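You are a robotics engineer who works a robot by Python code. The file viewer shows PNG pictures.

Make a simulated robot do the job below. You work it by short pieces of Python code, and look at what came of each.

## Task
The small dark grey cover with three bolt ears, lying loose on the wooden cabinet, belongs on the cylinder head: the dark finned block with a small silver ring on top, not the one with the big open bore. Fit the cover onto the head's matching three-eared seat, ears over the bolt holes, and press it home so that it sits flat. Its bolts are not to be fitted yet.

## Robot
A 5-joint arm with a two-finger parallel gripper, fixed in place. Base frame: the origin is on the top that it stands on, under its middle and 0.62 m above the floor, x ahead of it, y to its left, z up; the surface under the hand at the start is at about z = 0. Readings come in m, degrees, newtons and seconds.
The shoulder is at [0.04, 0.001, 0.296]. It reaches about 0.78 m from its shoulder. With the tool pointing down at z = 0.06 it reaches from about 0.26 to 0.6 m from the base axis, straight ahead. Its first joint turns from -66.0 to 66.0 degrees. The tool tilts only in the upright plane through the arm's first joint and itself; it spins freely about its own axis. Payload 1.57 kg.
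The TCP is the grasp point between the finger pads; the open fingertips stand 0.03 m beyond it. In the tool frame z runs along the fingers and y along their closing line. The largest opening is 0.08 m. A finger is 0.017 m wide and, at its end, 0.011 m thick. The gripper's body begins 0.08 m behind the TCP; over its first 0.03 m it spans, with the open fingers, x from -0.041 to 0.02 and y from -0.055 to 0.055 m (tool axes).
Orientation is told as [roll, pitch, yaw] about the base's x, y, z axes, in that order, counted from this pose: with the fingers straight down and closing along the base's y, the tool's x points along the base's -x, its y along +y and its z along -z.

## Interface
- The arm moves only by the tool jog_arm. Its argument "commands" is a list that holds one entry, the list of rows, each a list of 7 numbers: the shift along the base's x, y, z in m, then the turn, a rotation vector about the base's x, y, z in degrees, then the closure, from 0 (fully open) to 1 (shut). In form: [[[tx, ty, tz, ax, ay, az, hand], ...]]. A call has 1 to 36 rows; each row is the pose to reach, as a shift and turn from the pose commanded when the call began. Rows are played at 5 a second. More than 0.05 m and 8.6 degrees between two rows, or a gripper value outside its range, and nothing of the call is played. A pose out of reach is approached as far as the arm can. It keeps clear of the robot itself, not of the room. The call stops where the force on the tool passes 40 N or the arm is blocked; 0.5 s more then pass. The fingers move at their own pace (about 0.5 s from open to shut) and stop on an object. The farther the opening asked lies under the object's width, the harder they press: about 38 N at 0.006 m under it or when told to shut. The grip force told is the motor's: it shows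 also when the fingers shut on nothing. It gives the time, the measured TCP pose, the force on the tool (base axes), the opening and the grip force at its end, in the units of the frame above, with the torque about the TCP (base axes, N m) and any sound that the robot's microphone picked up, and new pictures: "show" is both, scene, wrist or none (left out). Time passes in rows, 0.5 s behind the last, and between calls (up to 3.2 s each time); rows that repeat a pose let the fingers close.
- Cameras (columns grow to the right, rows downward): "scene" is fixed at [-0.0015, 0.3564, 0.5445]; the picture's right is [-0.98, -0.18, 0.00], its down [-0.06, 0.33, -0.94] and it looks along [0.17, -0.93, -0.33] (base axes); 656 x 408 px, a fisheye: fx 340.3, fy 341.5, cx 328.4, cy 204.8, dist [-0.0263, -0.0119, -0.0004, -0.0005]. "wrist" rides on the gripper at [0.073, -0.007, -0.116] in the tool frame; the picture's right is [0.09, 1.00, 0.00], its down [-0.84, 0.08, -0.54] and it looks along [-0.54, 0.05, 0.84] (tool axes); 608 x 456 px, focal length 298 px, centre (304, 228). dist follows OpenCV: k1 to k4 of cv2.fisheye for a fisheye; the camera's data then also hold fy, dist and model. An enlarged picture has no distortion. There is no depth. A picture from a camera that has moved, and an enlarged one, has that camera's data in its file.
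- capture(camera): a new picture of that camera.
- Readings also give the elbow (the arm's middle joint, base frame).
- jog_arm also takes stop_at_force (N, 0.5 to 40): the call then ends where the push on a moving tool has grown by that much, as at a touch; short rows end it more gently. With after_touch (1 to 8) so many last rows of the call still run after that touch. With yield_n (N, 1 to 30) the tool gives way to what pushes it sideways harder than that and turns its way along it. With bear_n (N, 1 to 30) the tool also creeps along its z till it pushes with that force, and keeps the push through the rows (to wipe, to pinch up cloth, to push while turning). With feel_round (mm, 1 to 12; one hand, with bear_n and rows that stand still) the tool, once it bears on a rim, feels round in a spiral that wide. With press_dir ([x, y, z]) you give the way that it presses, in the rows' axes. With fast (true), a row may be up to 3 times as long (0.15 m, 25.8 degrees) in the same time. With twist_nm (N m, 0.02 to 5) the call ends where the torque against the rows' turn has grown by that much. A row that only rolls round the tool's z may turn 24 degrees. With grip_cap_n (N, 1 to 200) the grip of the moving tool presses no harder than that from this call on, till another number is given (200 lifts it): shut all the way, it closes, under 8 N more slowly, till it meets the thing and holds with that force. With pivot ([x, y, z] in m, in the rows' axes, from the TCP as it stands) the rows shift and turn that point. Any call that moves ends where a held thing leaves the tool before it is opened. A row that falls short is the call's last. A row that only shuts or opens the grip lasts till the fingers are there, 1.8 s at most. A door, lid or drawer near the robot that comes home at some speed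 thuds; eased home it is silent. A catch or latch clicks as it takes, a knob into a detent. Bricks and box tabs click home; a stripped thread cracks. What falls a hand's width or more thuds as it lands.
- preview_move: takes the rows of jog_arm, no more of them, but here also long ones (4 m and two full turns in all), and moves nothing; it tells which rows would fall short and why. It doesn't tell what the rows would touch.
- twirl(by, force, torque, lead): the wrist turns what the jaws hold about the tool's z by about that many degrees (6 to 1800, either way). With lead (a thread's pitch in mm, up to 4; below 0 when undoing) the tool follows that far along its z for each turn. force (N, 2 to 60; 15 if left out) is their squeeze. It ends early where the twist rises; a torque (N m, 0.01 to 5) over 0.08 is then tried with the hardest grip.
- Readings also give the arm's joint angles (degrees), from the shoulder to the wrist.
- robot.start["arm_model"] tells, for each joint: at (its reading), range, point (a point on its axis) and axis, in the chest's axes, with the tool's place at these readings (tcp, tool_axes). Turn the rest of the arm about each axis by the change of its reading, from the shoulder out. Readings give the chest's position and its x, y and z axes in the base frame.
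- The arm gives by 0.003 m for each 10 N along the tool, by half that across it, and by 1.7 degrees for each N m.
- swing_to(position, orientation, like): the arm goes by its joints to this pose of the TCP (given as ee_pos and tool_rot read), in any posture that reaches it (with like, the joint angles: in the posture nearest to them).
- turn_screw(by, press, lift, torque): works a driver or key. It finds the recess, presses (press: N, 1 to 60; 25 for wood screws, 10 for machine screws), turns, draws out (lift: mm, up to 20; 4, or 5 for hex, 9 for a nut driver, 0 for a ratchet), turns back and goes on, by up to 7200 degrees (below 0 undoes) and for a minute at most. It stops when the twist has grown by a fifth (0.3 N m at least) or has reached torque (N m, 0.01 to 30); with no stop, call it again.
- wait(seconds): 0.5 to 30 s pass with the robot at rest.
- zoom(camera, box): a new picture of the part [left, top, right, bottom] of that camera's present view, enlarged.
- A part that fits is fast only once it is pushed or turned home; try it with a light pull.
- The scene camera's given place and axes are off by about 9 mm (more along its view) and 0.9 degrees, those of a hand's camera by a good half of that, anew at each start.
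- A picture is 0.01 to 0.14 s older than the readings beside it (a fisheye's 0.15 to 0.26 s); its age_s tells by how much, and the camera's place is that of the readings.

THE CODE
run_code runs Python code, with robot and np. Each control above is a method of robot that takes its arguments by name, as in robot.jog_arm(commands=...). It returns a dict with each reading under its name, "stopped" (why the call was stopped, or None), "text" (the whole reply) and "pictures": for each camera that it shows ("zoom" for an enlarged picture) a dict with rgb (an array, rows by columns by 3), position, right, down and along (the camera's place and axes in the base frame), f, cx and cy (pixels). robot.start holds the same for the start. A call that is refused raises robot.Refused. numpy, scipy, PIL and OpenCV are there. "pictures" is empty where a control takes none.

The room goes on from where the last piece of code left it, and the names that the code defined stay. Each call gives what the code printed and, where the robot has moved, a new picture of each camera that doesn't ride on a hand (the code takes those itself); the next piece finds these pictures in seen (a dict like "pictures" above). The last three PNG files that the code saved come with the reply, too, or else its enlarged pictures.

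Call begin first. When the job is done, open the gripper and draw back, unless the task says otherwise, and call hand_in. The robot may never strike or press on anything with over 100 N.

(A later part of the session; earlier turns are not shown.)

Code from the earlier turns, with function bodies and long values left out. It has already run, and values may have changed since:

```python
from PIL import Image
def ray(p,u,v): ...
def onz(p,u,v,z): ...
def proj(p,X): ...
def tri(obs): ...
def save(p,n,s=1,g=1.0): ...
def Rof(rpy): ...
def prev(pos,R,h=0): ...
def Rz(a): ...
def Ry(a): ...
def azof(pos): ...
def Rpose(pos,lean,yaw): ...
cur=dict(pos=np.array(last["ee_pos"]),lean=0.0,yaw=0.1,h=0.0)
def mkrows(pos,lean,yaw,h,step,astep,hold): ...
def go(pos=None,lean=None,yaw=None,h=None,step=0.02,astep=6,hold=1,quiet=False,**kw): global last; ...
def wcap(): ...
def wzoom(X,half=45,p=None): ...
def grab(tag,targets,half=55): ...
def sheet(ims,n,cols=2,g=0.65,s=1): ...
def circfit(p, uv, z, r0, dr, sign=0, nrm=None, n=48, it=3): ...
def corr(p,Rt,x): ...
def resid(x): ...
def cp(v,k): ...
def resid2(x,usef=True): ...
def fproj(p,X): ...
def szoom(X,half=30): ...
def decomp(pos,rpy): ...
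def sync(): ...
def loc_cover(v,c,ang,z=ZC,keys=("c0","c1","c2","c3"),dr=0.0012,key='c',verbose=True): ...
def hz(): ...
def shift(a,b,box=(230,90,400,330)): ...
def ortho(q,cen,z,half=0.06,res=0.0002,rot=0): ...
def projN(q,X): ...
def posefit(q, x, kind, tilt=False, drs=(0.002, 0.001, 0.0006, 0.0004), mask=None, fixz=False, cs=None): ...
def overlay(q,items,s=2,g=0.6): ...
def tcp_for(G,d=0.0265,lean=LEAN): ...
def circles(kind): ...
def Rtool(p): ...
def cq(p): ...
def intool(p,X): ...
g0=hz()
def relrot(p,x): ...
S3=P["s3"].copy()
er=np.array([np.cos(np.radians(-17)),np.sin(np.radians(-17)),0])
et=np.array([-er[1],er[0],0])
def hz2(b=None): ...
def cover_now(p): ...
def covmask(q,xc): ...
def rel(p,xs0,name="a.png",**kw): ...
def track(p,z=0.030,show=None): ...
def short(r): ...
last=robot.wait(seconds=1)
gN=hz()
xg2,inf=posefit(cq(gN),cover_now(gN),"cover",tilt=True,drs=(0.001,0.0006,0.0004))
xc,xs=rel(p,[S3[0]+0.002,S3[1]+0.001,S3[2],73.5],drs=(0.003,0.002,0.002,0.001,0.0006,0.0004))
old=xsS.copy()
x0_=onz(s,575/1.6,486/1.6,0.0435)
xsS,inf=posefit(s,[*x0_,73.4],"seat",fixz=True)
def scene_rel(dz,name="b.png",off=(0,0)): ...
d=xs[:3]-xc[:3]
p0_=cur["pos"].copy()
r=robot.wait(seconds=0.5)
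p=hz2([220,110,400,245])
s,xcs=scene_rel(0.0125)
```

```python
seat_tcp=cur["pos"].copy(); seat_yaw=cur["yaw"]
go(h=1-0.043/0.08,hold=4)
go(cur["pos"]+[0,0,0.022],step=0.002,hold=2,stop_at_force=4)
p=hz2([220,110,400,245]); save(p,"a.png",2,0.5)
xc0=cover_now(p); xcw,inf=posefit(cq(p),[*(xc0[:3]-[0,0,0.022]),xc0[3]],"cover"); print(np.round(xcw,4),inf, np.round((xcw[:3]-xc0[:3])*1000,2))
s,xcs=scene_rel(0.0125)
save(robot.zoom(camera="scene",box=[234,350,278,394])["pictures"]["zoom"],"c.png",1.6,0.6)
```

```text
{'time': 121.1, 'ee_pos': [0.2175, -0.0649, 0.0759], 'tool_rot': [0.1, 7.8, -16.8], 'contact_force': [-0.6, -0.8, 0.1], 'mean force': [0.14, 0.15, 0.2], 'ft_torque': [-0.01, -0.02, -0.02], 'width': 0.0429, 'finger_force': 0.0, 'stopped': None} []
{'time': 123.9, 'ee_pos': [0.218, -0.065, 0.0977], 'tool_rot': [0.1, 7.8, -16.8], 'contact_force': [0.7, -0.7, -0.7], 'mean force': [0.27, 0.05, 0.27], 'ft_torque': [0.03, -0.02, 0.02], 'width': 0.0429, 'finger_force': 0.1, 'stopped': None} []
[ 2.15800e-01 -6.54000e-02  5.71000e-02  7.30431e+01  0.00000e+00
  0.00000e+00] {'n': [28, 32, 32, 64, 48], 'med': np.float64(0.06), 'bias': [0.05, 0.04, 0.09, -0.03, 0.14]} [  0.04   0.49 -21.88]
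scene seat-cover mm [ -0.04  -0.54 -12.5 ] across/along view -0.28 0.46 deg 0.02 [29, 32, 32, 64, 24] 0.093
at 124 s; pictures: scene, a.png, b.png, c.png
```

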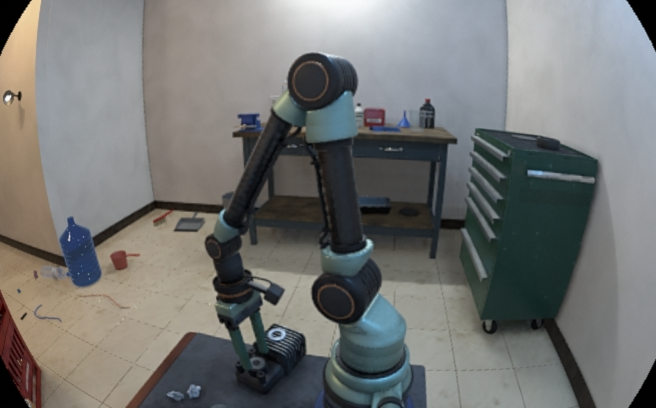

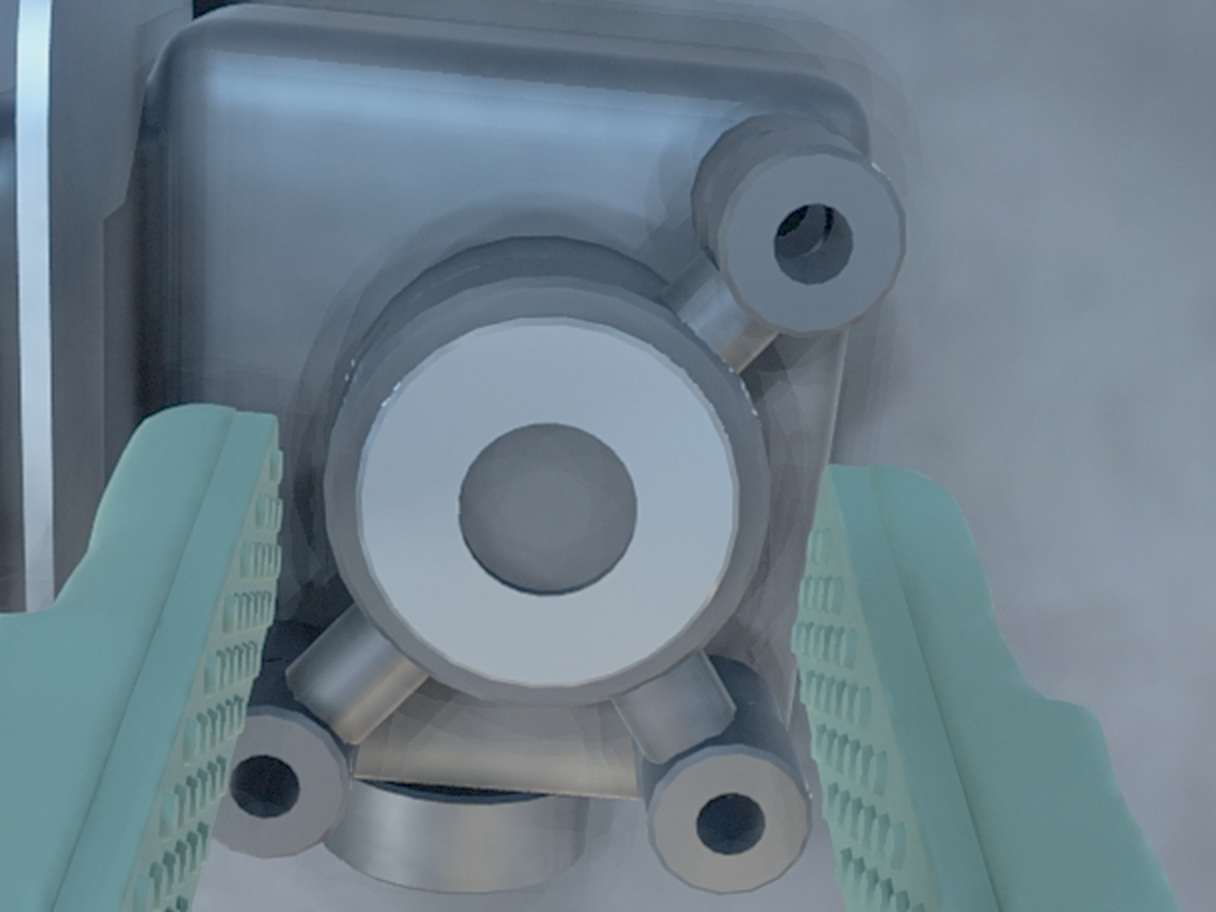

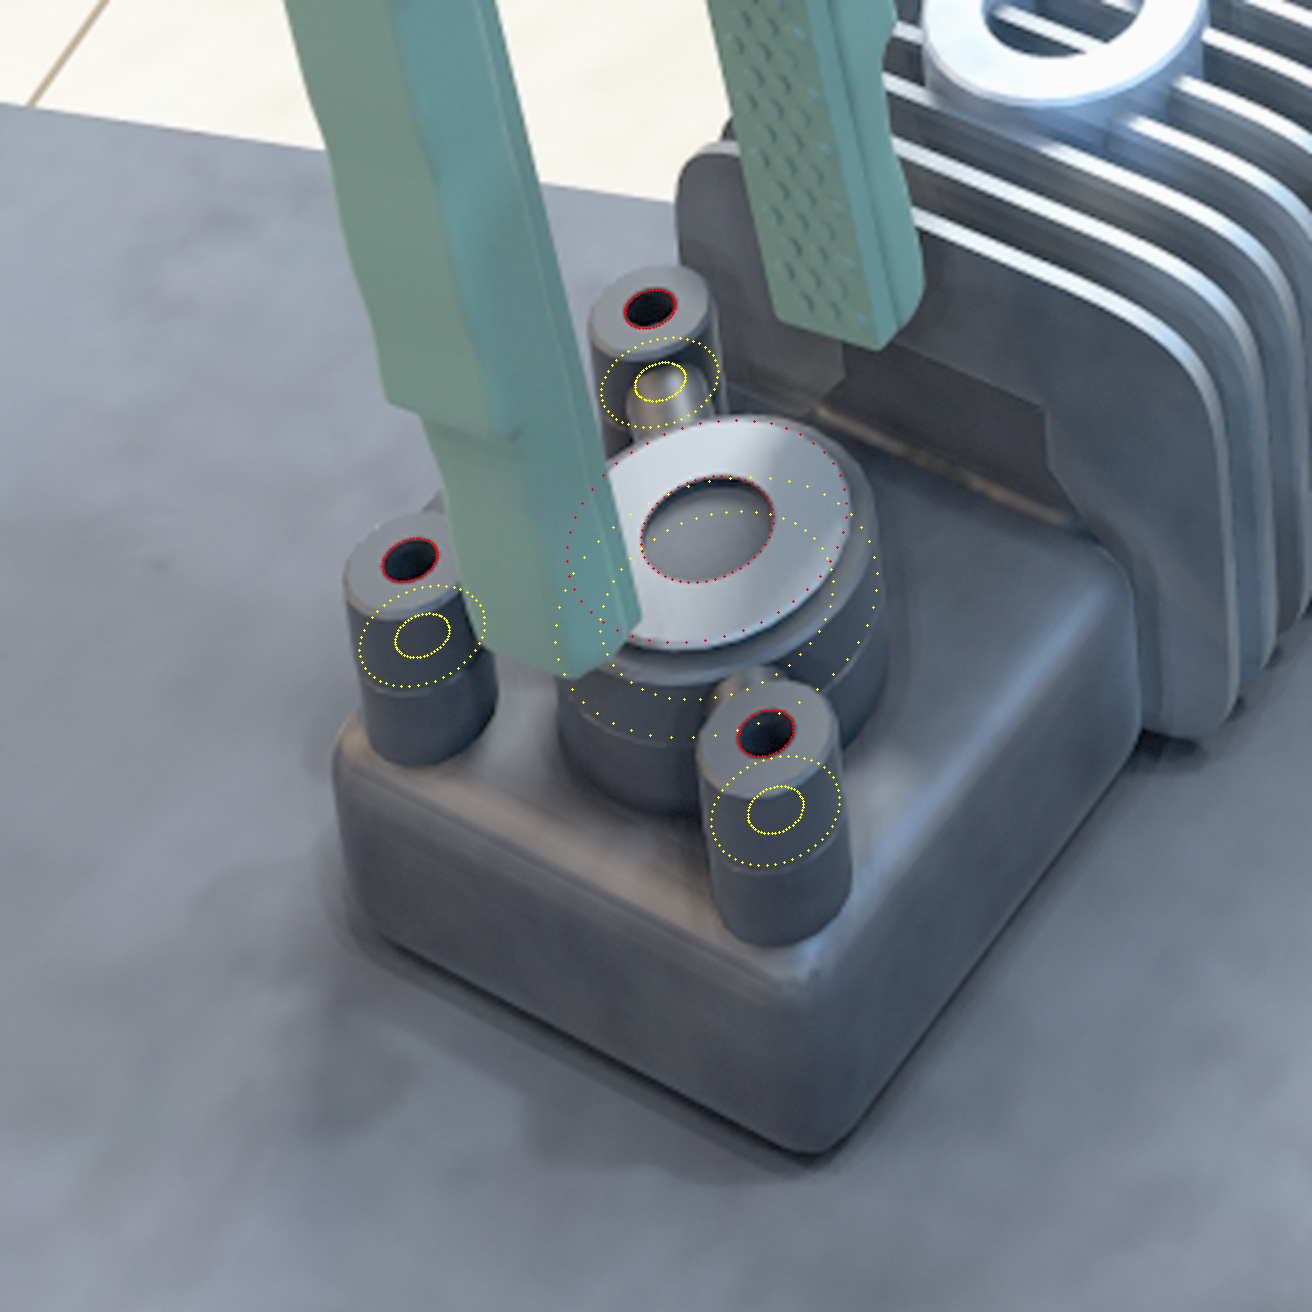

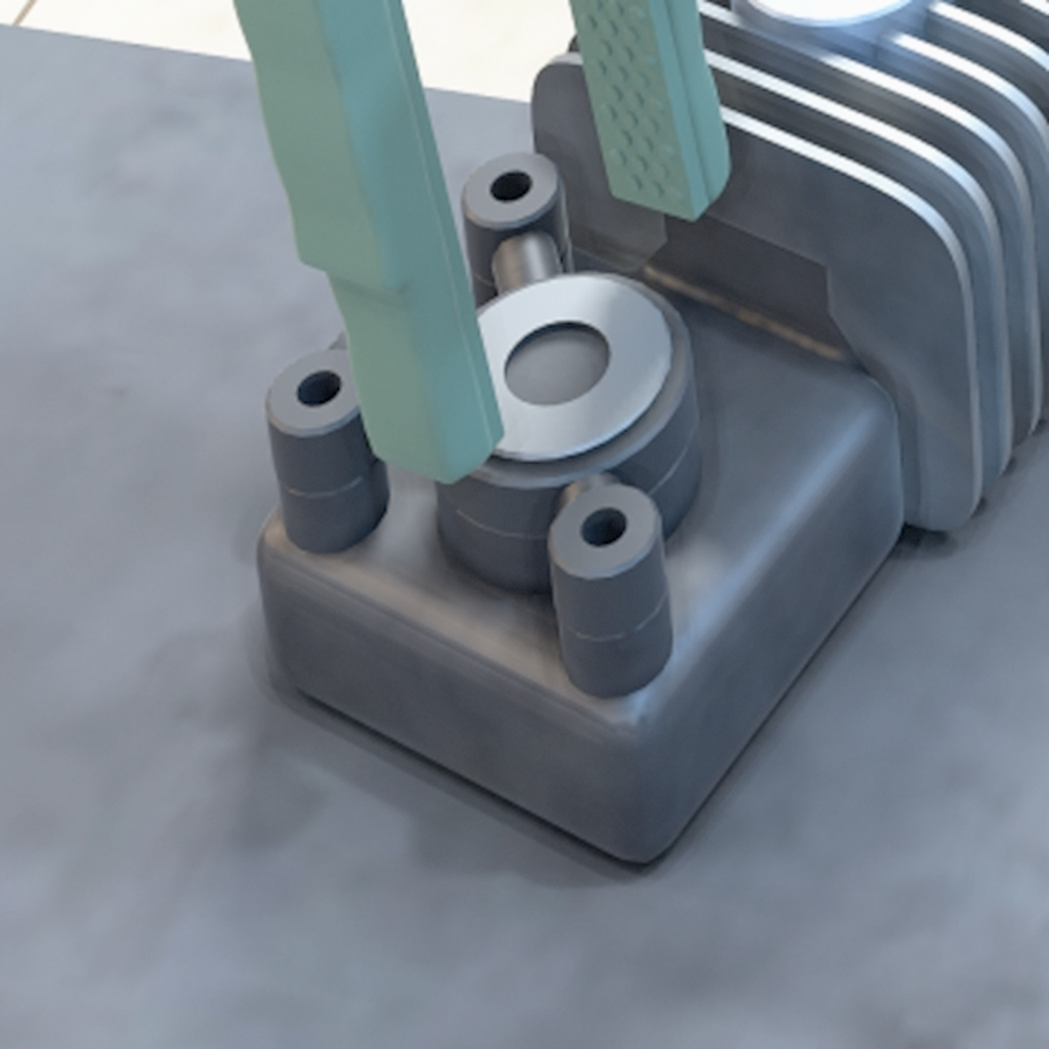

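```python
go(h=0.9,hold=4,quiet=True)
go(cur["pos"]-er*0.0045+et*0.0004+[0,0,-0.007],lean=9.0,step=0.002,astep=0.5,hold=2,stop_at_force=3)
save(hz2([220,110,400,245]),"a.png",2,0.5)
save(robot.zoom(camera="scene",box=[234,350,278,394])["pictures"]["zoom"],"c.png",1.6,0.6)
press0=cur["pos"].copy()
r=go(cur["pos"]+[0,0,-0.012],step=0.0006,hold=0,stop_at_force=12)
if r["stopped"]: cur["pos"]=np.array([press0[0],press0[1],r["ee_pos"][2]])
else: print(r["text"])
r=go([press0[0],press0[1],press0[2]+0.006],step=0.003,hold=1)
s,xcs=scene_rel(0.0125)
```

```text
{'time': 127.1, 'ee_pos': [0.2143, -0.0644, 0.0897], 'tool_rot': [-0.1, 8.6, -17.0], 'contact_force': [-1.0, -0.6, 0.9], 'mean force': [-0.26, -0.06, -0.08], 'ft_torque': [0.01, 0.0, 0.04], 'width': 0.0079, 'finger_force': 0.0, 'stopped': None} []
STOP time: 130.4
ee_pos: [0.2161, -0.0634, 0.0877]
tool_rot: [-0.2, 8.6, -17.0]
contact_force: [0.0, -0.3, 0.3]
ft_torque: [0.04, -0.02, 0.01]
width: 0.0079
finger_force: 0.2
joint angles: [16.4, 5.0, 0.0, 145.4, 0.0, 38.3, 0.5]
elbow: [0.0831, -0.0243, 0.5511]
joints allow a turn about the tool's z of: [170.0, -170.0]
chest position: [-0.0007, 0.0002, 0.2963]
chest axes: [[1.0, 0.0, 0.0], [0.0, 1.0, 0.0], [0.0, 0.0, 1.0]]
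heard: snap
stops so far: 1, the hardest at 50 N
stopped in row 14: the force on the tool changed by as much as was asked; the commanded pose now lies on the row's line, as far along as the tool got
{'time': 131.7, 'ee_pos': [0.2139, -0.0627, 0.0968], 'tool_rot': [-0.2, 8.6, -17.0], 'contact_force': [-0.3, 0.5, 0.8], 'mean force': None, 'ft_torque': [0.03, 0.04, -0.02], 'width': 0.0079, 'finger_force': 0.0, 'stopped': None} []
scene seat-cover mm [ -0.37   0.47 -12.5 ] across/along view -0.12 -0.58 deg 0.02 [0, 32, 32, 7, 16] 0.077
at 132 s; pictures: scene, a.png, c.png, b.png
```

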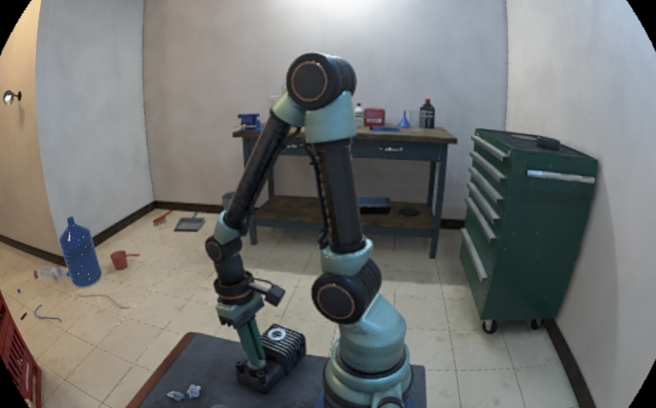

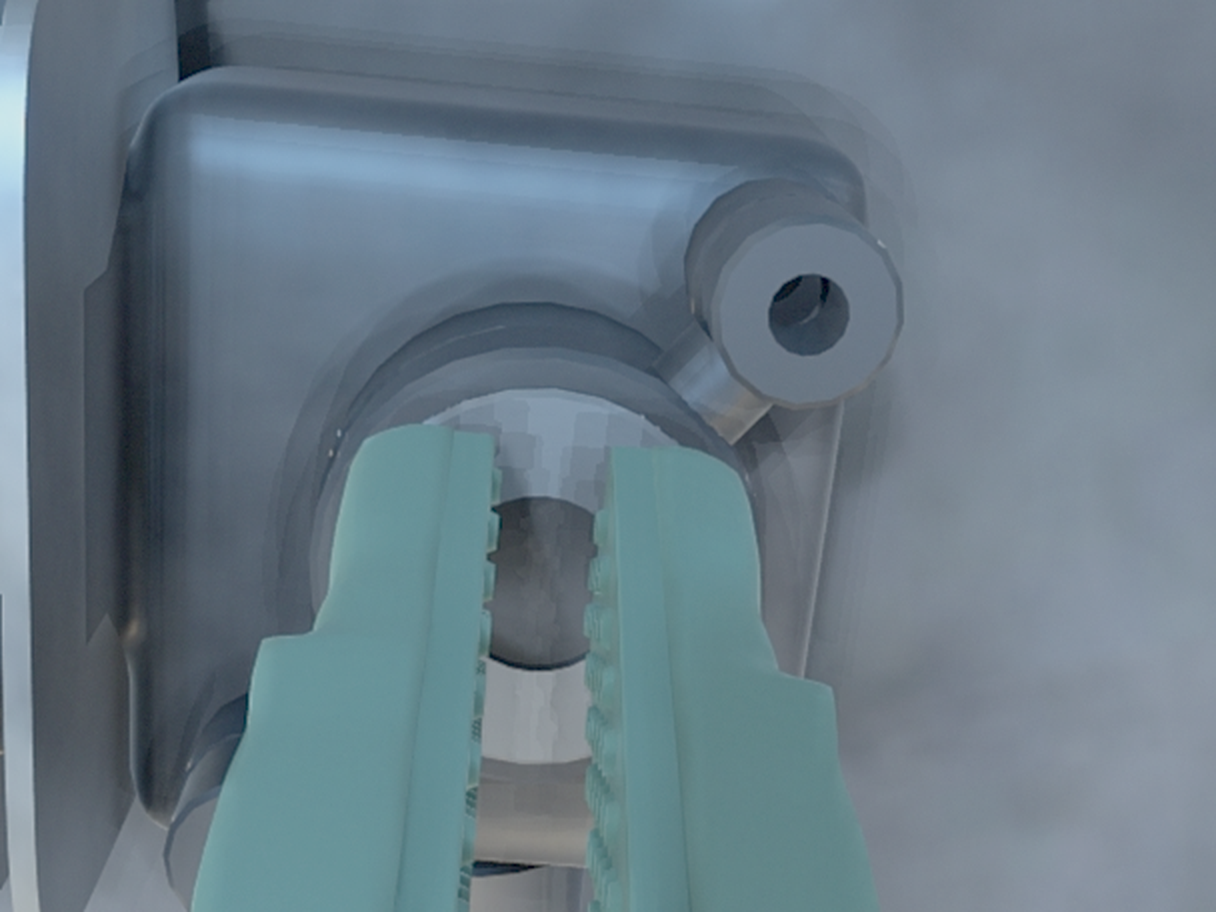

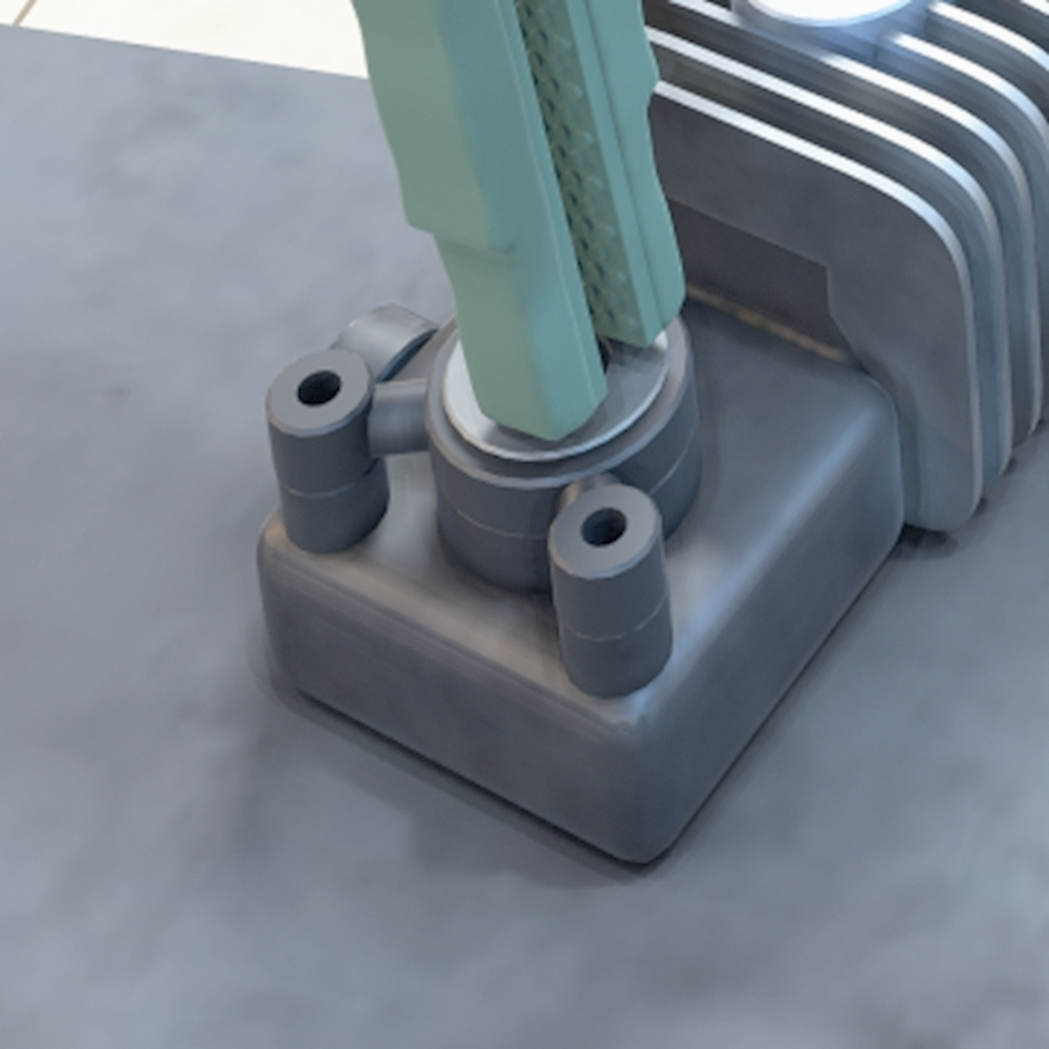

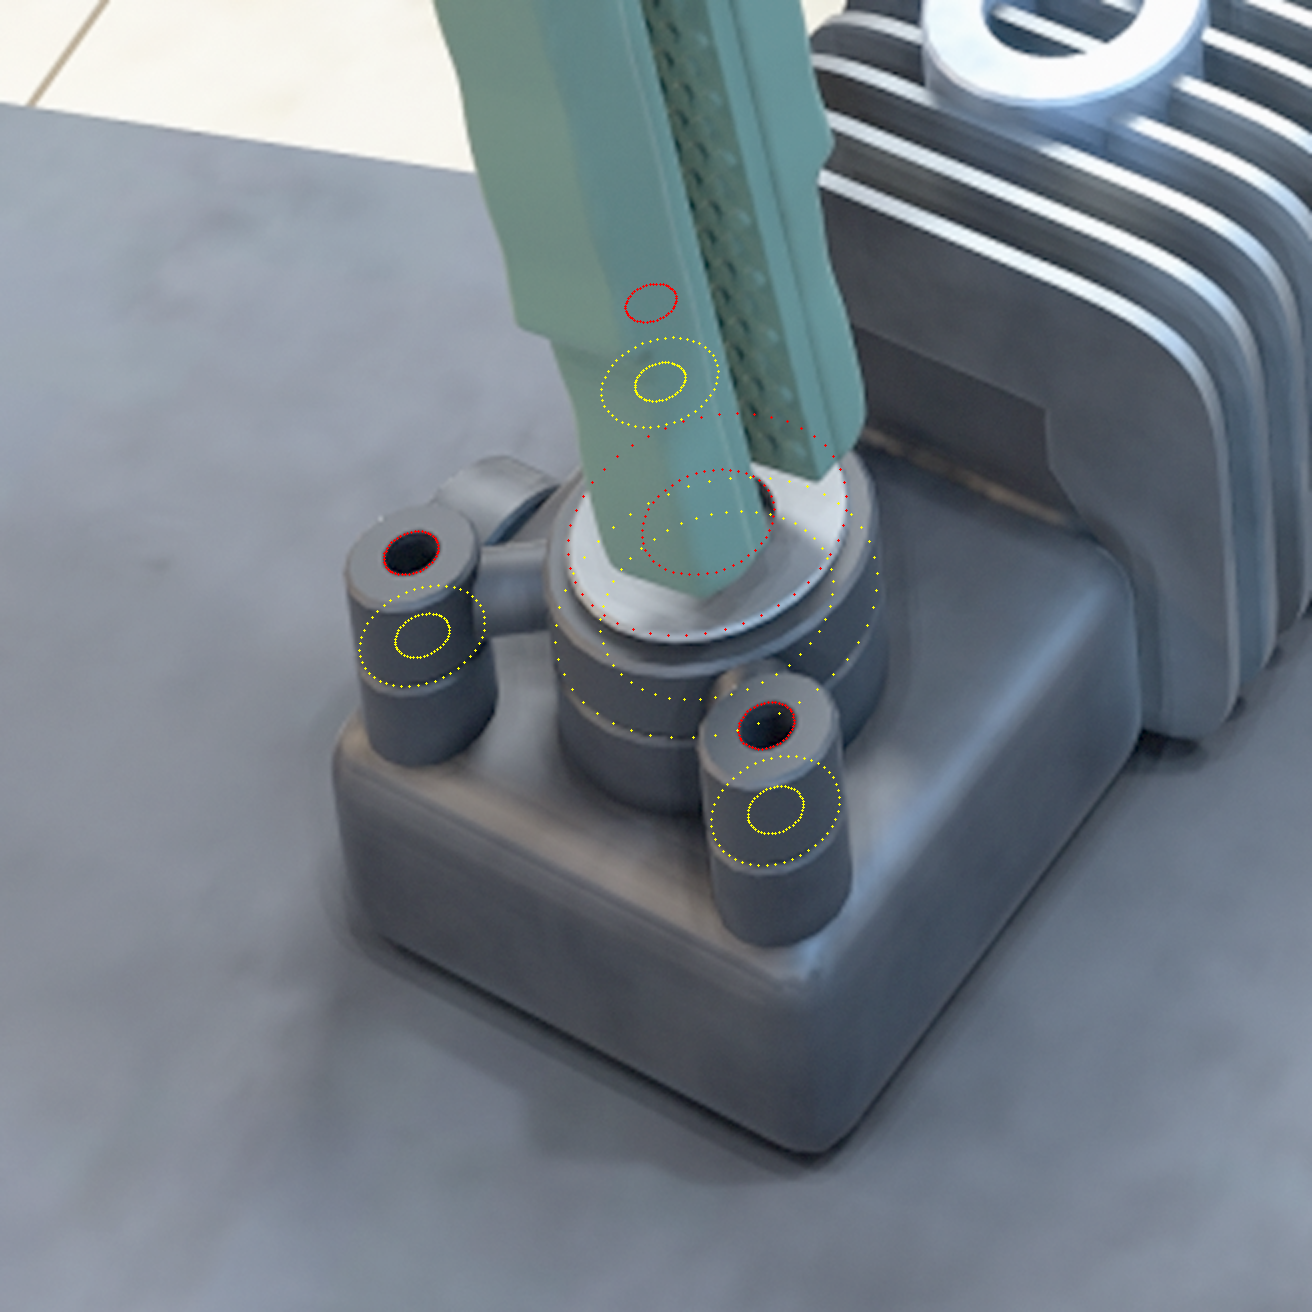

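```python
go(h=1-0.044/0.08,hold=4,quiet=True)
go(seat_tcp+[0,0,0.021],lean=7.9,yaw=seat_yaw,step=0.003,astep=0.5,hold=2,quiet=True)
p=hz2([220,110,400,245]); xc0=cover_now(p); xcw,inf=posefit(cq(p),[*(xc0[:3]-[0,0,0.021]),xc0[3]],"cover"); d=xcw[:3]-xc0[:3]; print(np.round(d*1000,2),inf)
s,xbefore=scene_rel(0.0125)
go(cur["pos"]+[d[0],d[1],d[2]+0.003],step=0.002,hold=2,stop_at_force=3)
p=hz2([220,110,400,245]); xc0=cover_now(p); xcw,inf=posefit(cq(p),[*(xc0[:3]-[0,0,0.003]),xc0[3]],"cover"); d=xcw[:3]-xc0[:3]; print(np.round(d*1000,2),inf)
save(p,"a.png",2,0.5)
```

```text
[  0.3   -0.51 -20.17] {'n': [28, 32, 32, 64, 52], 'med': np.float64(0.055), 'bias': [0.05, 0.04, 0.08, -0.01, 0.16]}
scene seat-cover mm [ -0.37   0.56 -12.5 ] across/along view -0.07 -0.67 deg -0.03 [26, 32, 31, 61, 25] 0.1
{'time': 136.9, 'ee_pos': [0.2176, -0.0653, 0.079], 'tool_rot': [0.0, 7.8, -16.9], 'contact_force': [0.0, -0.5, 0.2], 'mean force': [-0.58, -0.24, 0.0], 'ft_torque': [0.02, -0.01, 0.02], 'width': 0.0438, 'finger_force': 0.0, 'stopped': None} []
[ 0.08  0.06 -3.07] {'n': [18, 10, 32, 64, 50], 'med': np.float64(0.069), 'bias': [0.06, 0.02, 0.1, -0.02, 0.1]}
at 137 s; pictures: scene, b.png, a.png
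```

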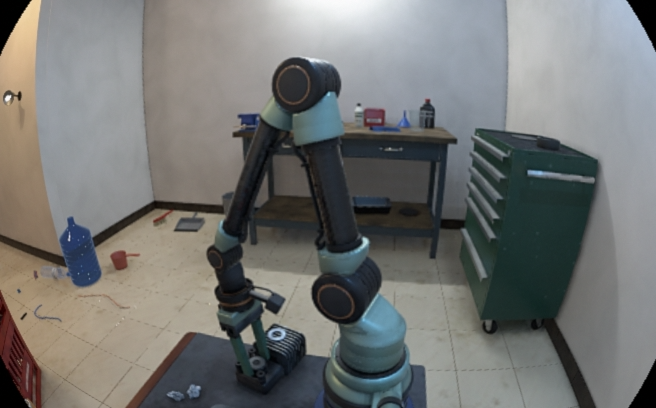

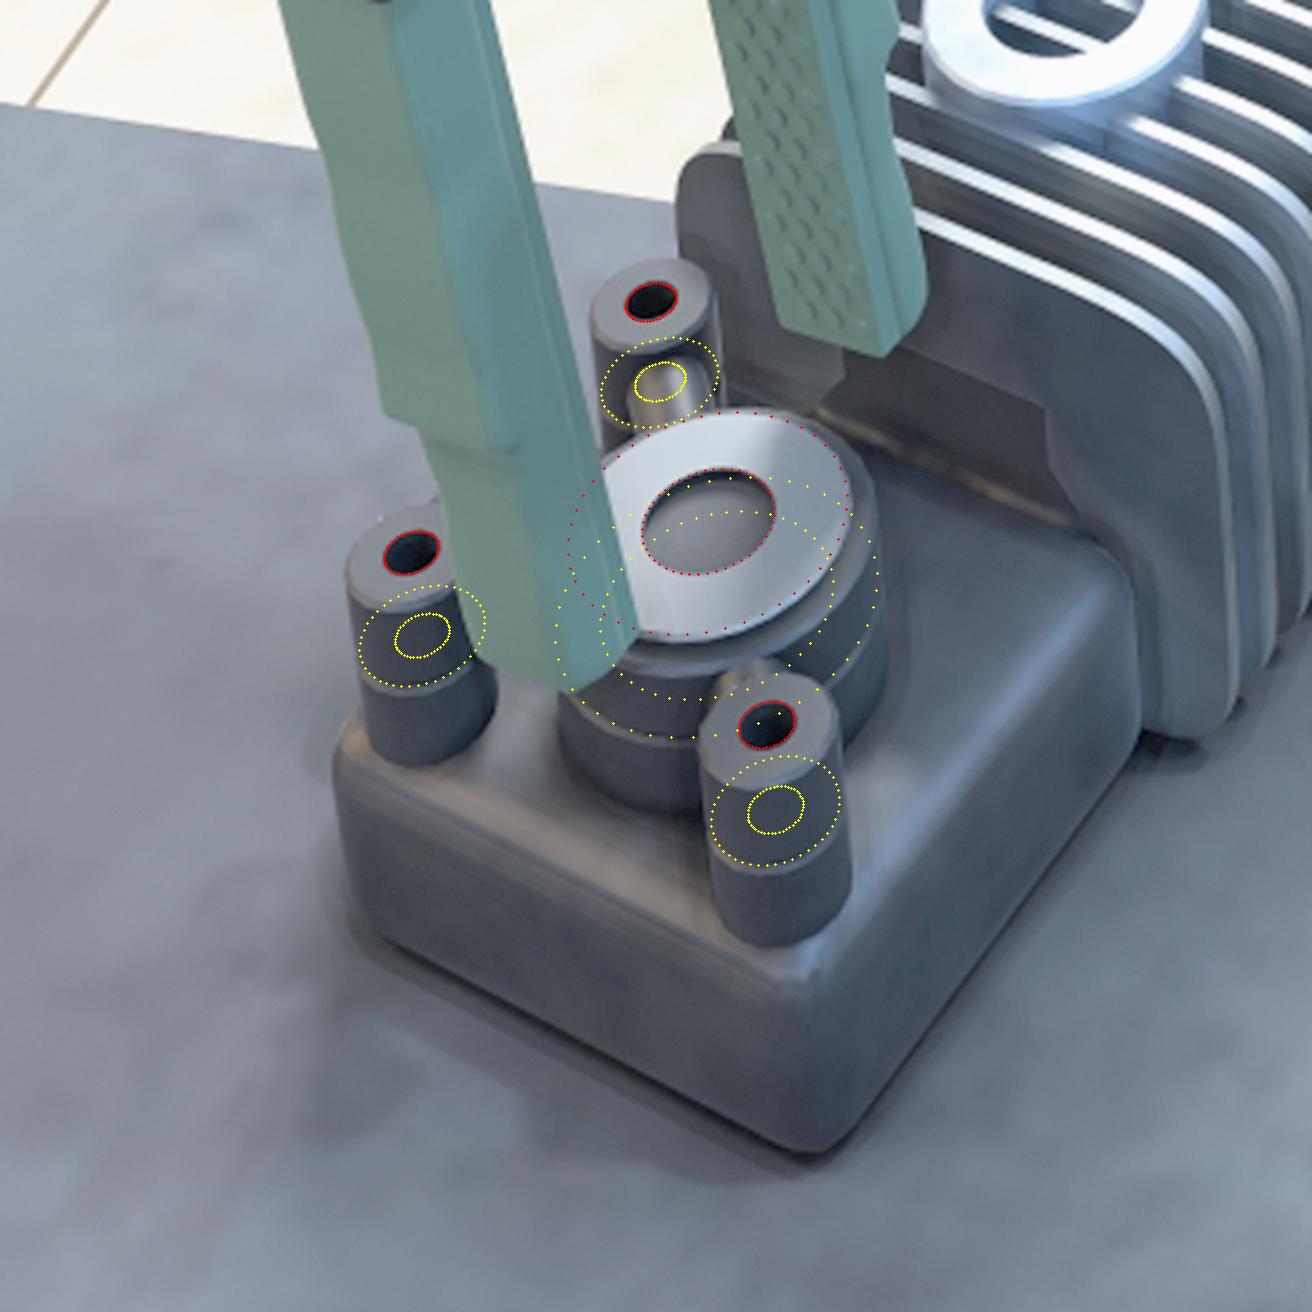

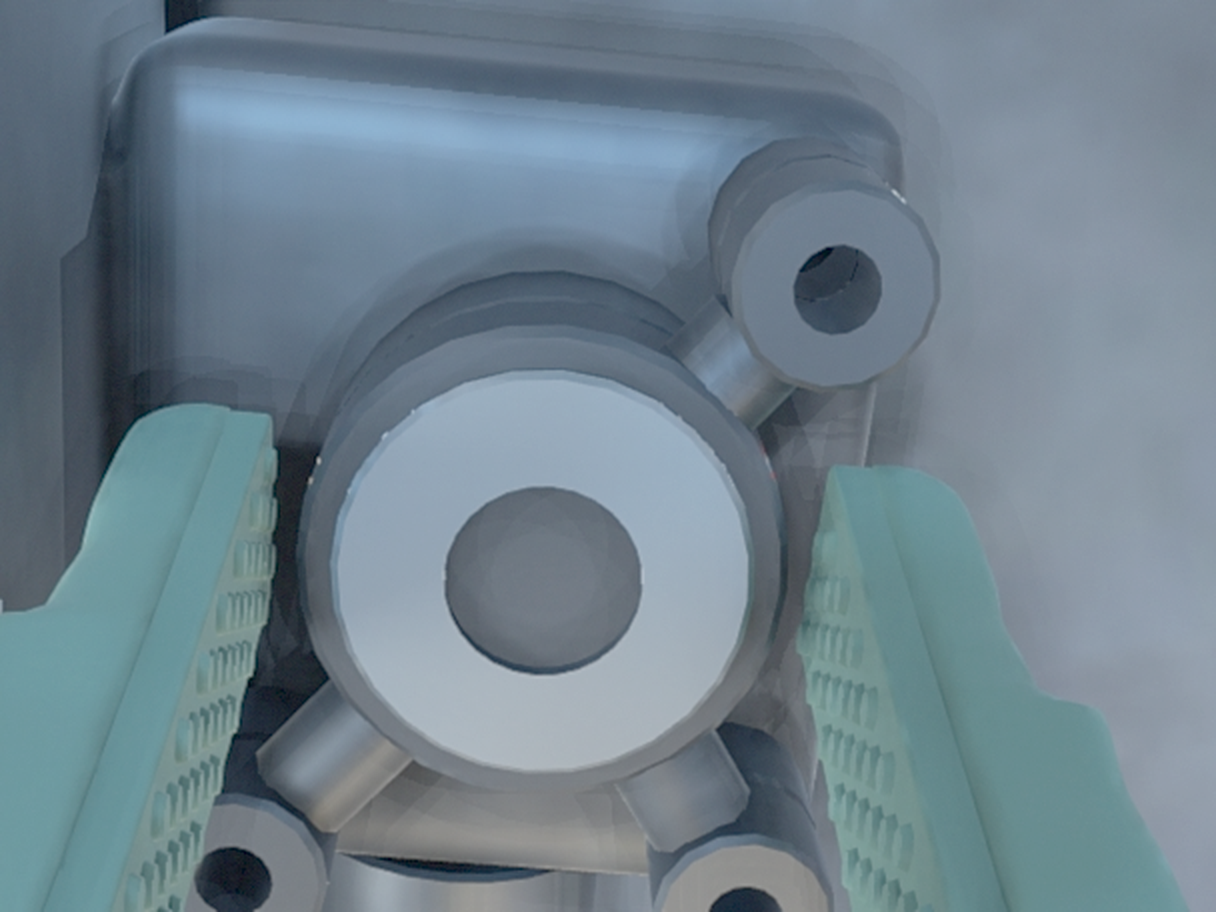

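```python
pull0=cur["pos"].copy()
r=go(h=1.0,hold=8,grip_cap_n=3)
r=go(cur["pos"]+[0,0,0.003],step=0.0005,hold=2,stop_at_force=4)
if r["stopped"]: cur["pos"]=np.array([pull0[0],pull0[1],r["ee_pos"][2]])
s,xafter=scene_rel(0.0125)
print("cover moved mm",np.round((xafter-xbefore)[:3]*1000,2))
r=go(h=1-0.044/0.08,hold=5)
r=go(cur["pos"]+[0,0,0.03],step=0.003,hold=1,stop_at_force=4)
s,xafter=scene_rel(0.0125,"c.png")
print("cover moved mm",np.round((xafter-xbefore)[:3]*1000,2))
```

```text
{'time': 139.3, 'ee_pos': [0.2184, -0.0666, 0.0802], 'tool_rot': [0.0, 7.8, -16.9], 'contact_force': [-1.4, -3.4, 0.1], 'mean force': [0.95, 3.0, 0.29], 'ft_torque': [-0.08, 0.05, 0.1], 'width': 0.0375, 'finger_force': 3.7, 'stopped': None} []
STOP time: 140.2
ee_pos: [0.2179, -0.0642, 0.0798]
tool_rot: [-0.1, 7.8, -17.0]
contact_force: [1.5, 3.0, 1.0]
ft_torque: [0.11, -0.03, -0.04]
width: 0.0375
finger_force: 3.9
joint angles: [16.5, 7.0, 0.0, 145.2, 0.0, 35.6, 0.5]
elbow: [0.0921, -0.0275, 0.5515]
joints allow a turn about the tool's z of: [170.0, -170.0]
chest position: [-0.0007, 0.0002, 0.2963]
chest axes: [[1.0, 0.0, 0.0], [0.0, 1.0, 0.0], [0.0, 0.0, 1.0]]
stops so far: 1, the hardest at 50 N
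stopped in row 2: the force on the tool changed by as much as was asked; the commanded pose now lies on the row's line, as far along as the tool got
scene seat-cover mm [ -0.79  -0.8  -12.5 ] across/along view -1.07 0.36 deg 0.09 [25, 32, 32, 64, 24] 0.104
cover moved mm [0.42 1.36 0.  ]
{'time': 142.1, 'ee_pos': [0.218, -0.0642, 0.0798], 'tool_rot': [-0.1, 7.8, -17.0], 'contact_force': [0.8, 0.1, -0.1], 'mean force': [-0.51, -0.56, 0.04], 'ft_torque': [-0.02, 0.06, -0.01], 'width': 0.0439, 'finger_force': 0.2, 'stopped': None} []
{'time': 144.5, 'ee_pos': [0.2189, -0.0659, 0.1089], 'tool_rot': [0.0, 7.8, -17.0], 'contact_force': [0.4, -0.4, -0.8], 'mean force': None, 'ft_torque': [0.01, 0.0, -0.01], 'width': 0.0439, 'finger_force': 0.1, 'stopped': None} []
scene seat-cover mm [ -0.83  -0.94 -12.5 ] across/along view -1.17 0.47 deg 0.13 [24, 32, 32, 64, 27] 0.081
cover moved mm [0.47 1.51 0.  ]
at 145 s; pictures: scene, b.png, c.png
```

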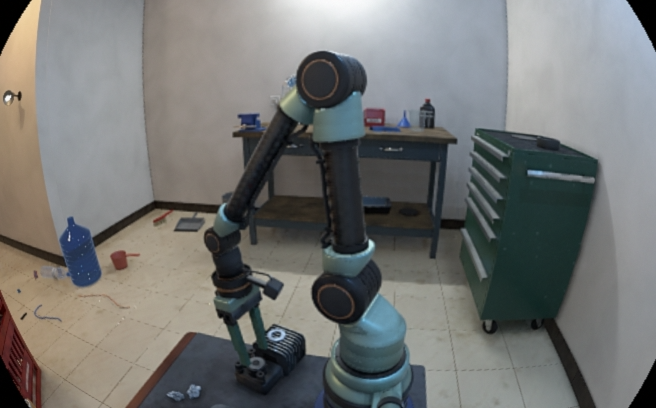

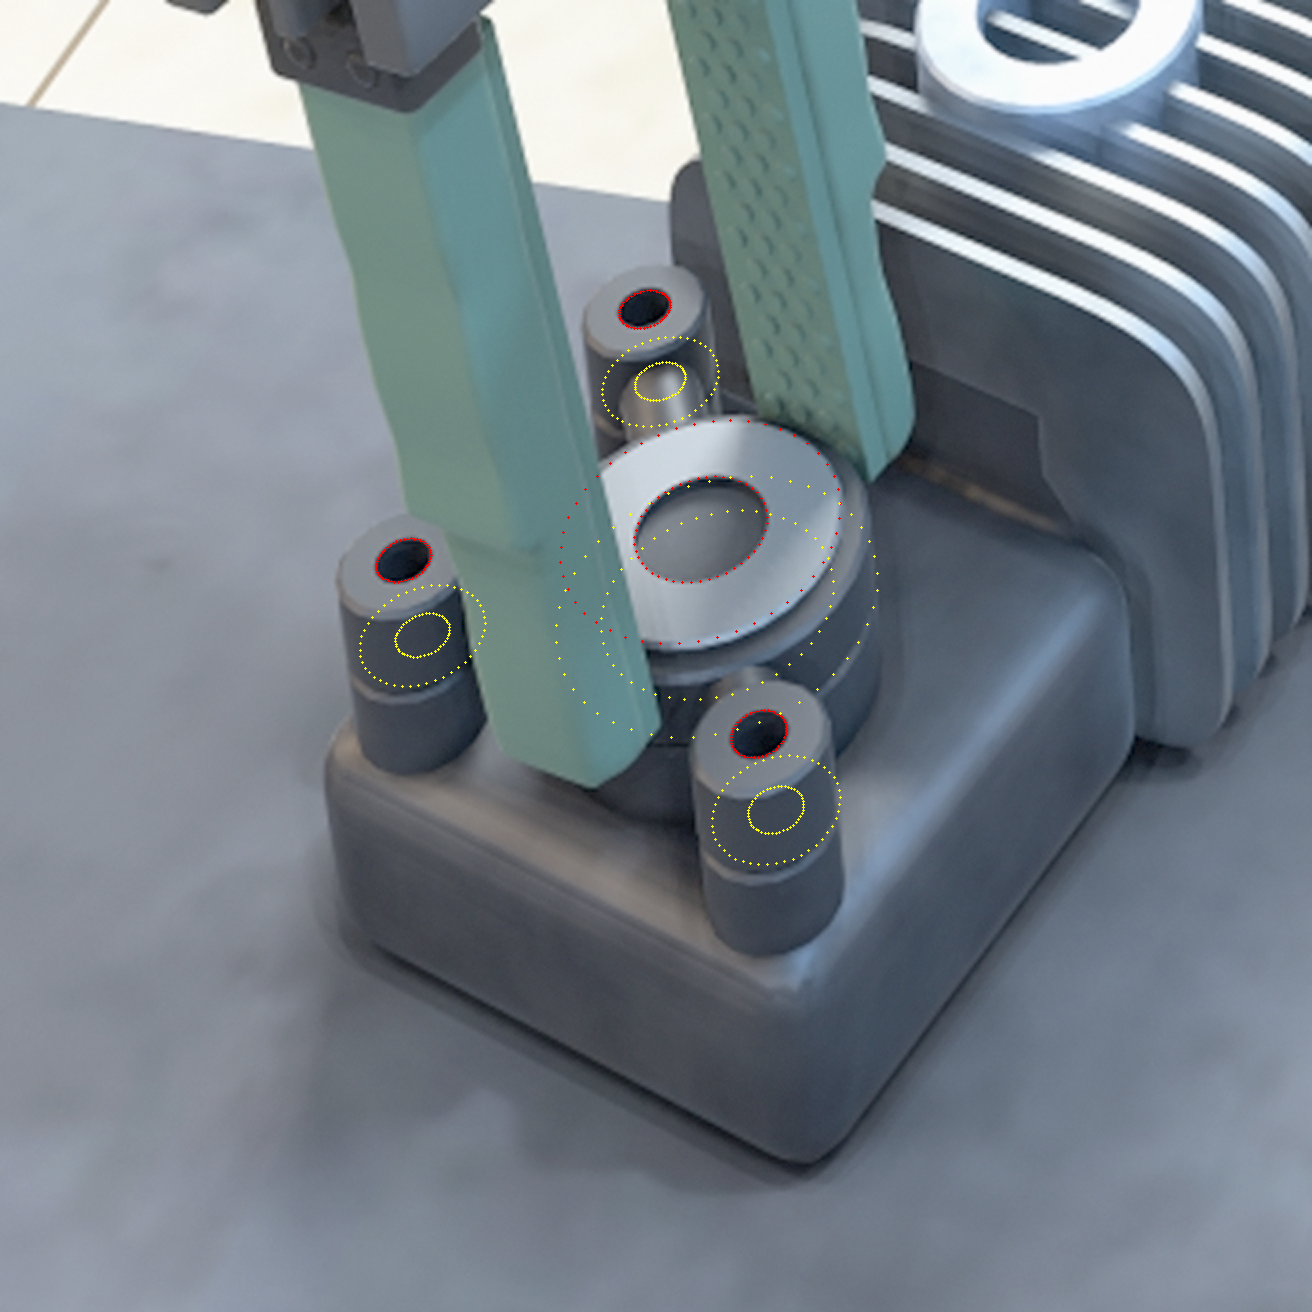

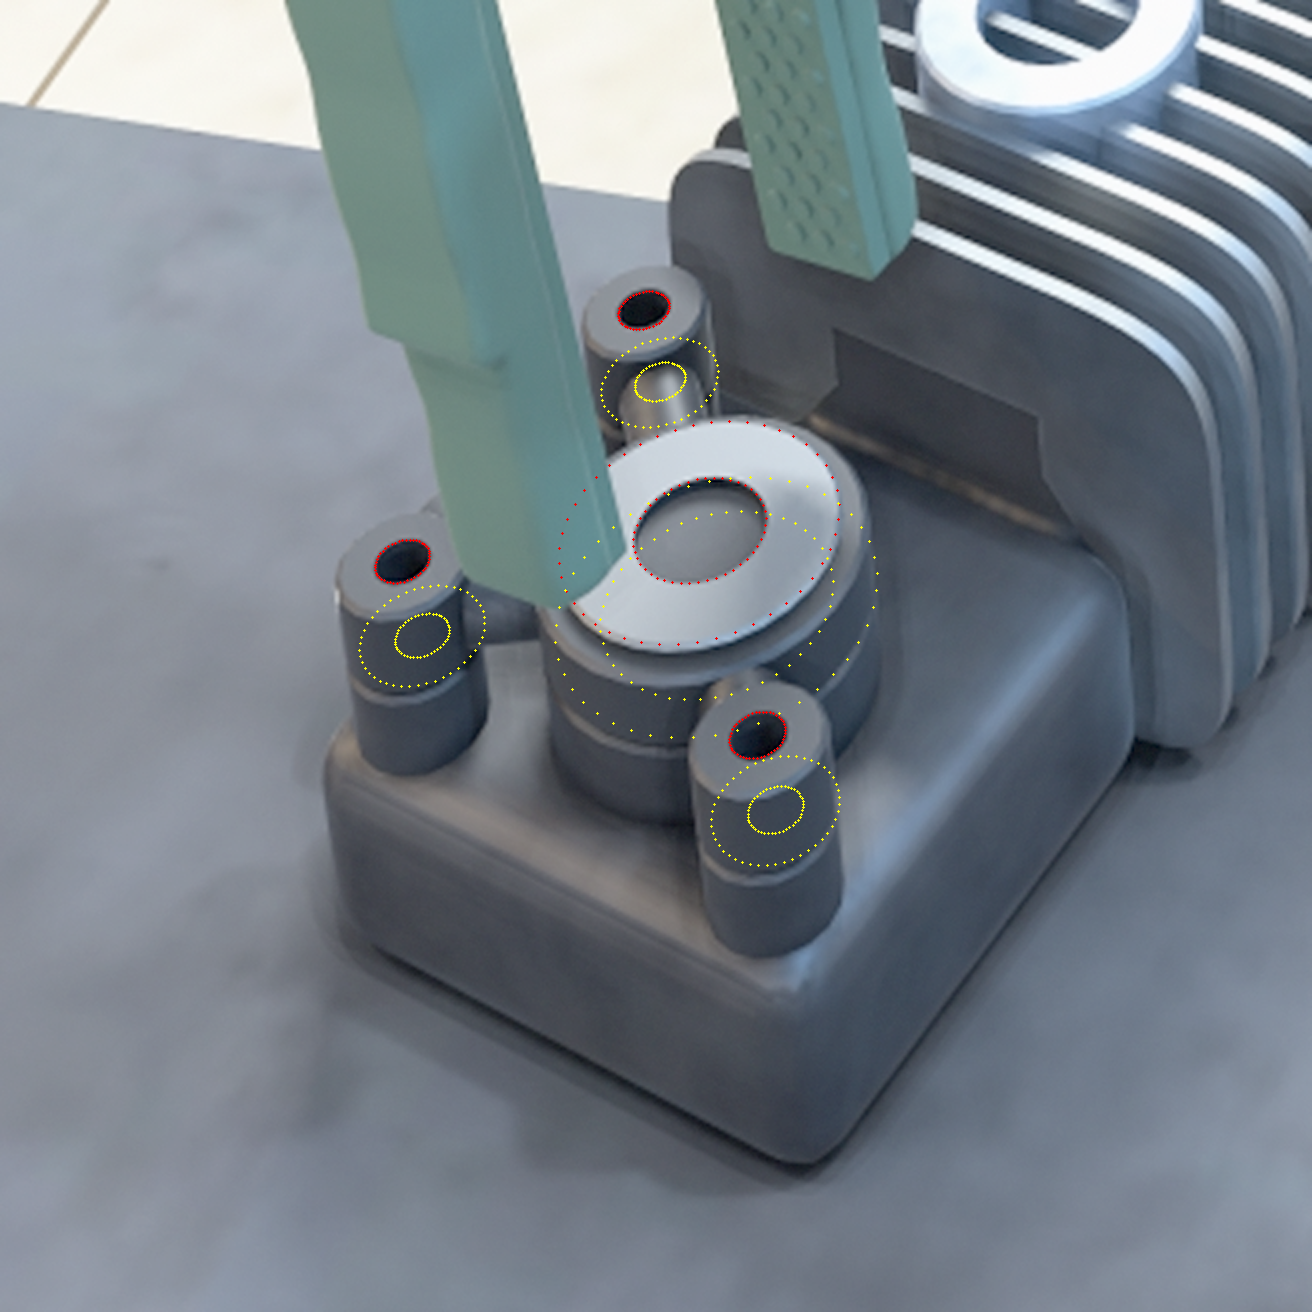

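```python
go(cur["pos"]+er*0.02+[0,0,0.03],step=0.01,quiet=True)
go([0.27,-0.08,0.15],lean=12,yaw=-16.5,h=0.0,step=0.015,astep=3,hold=2,grip_cap_n=200)
v=grab("Z",dict(s=S3+[0,0,0.012]),55)
x6,inf=posefit(cq(v["s"]),[S3[0]+0.002,S3[1]+0.002,0.057,73.1],"cover",drs=(0.003,0.002,0.001,0.0006))
x6,inf=posefit(cq(v["s"]),x6,"cover",tilt=True,drs=(0.0006,0.0004)); print(np.round(x6,4).tolist(),inf)
save(v["s"],"a.png",2,0.55)
go([0.333,0.0,0.28],lean=0,yaw=0,step=0.02,hold=2)
save(robot.zoom(camera="scene",box=[228,320,312,400])["pictures"]["zoom"],"b.png",1.6,0.6)
save(robot.zoom(camera="scene",box=[150,300,350,408])["pictures"]["zoom"],"c.png",1,1)
```

```text
{'time': 147.0, 'ee_pos': [0.2708, -0.0794, 0.1497], 'tool_rot': [0.0, 11.8, -16.7], 'contact_force': [0.3, 0.5, 0.3], 'mean force': [0.38, -0.03, 0.32], 'ft_torque': [0.02, 0.03, -0.01], 'width': 0.0799, 'finger_force': 0.2, 'stopped': None} []
[0.2164, -0.0638, 0.0565, 73.0151, 0.6343, -0.7855] {'n': [32, 32, 32, 64, 60], 'med': np.float64(0.075), 'bias': [0.05, 0.07, 0.07, 0.02, -0.28]}
{'time': 149.8, 'ee_pos': [0.333, 0.0012, 0.2802], 'tool_rot': [0.0, 0.0, -0.1], 'contact_force': [0.5, -0.6, -0.8], 'mean force': [-0.02, 0.11, 0.16], 'ft_torque': [-0.03, -0.01, 0.0], 'width': 0.0799, 'finger_force': 0.0, 'stopped': None} []
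at 150 s; pictures: scene, a.png, b.png, c.png
```

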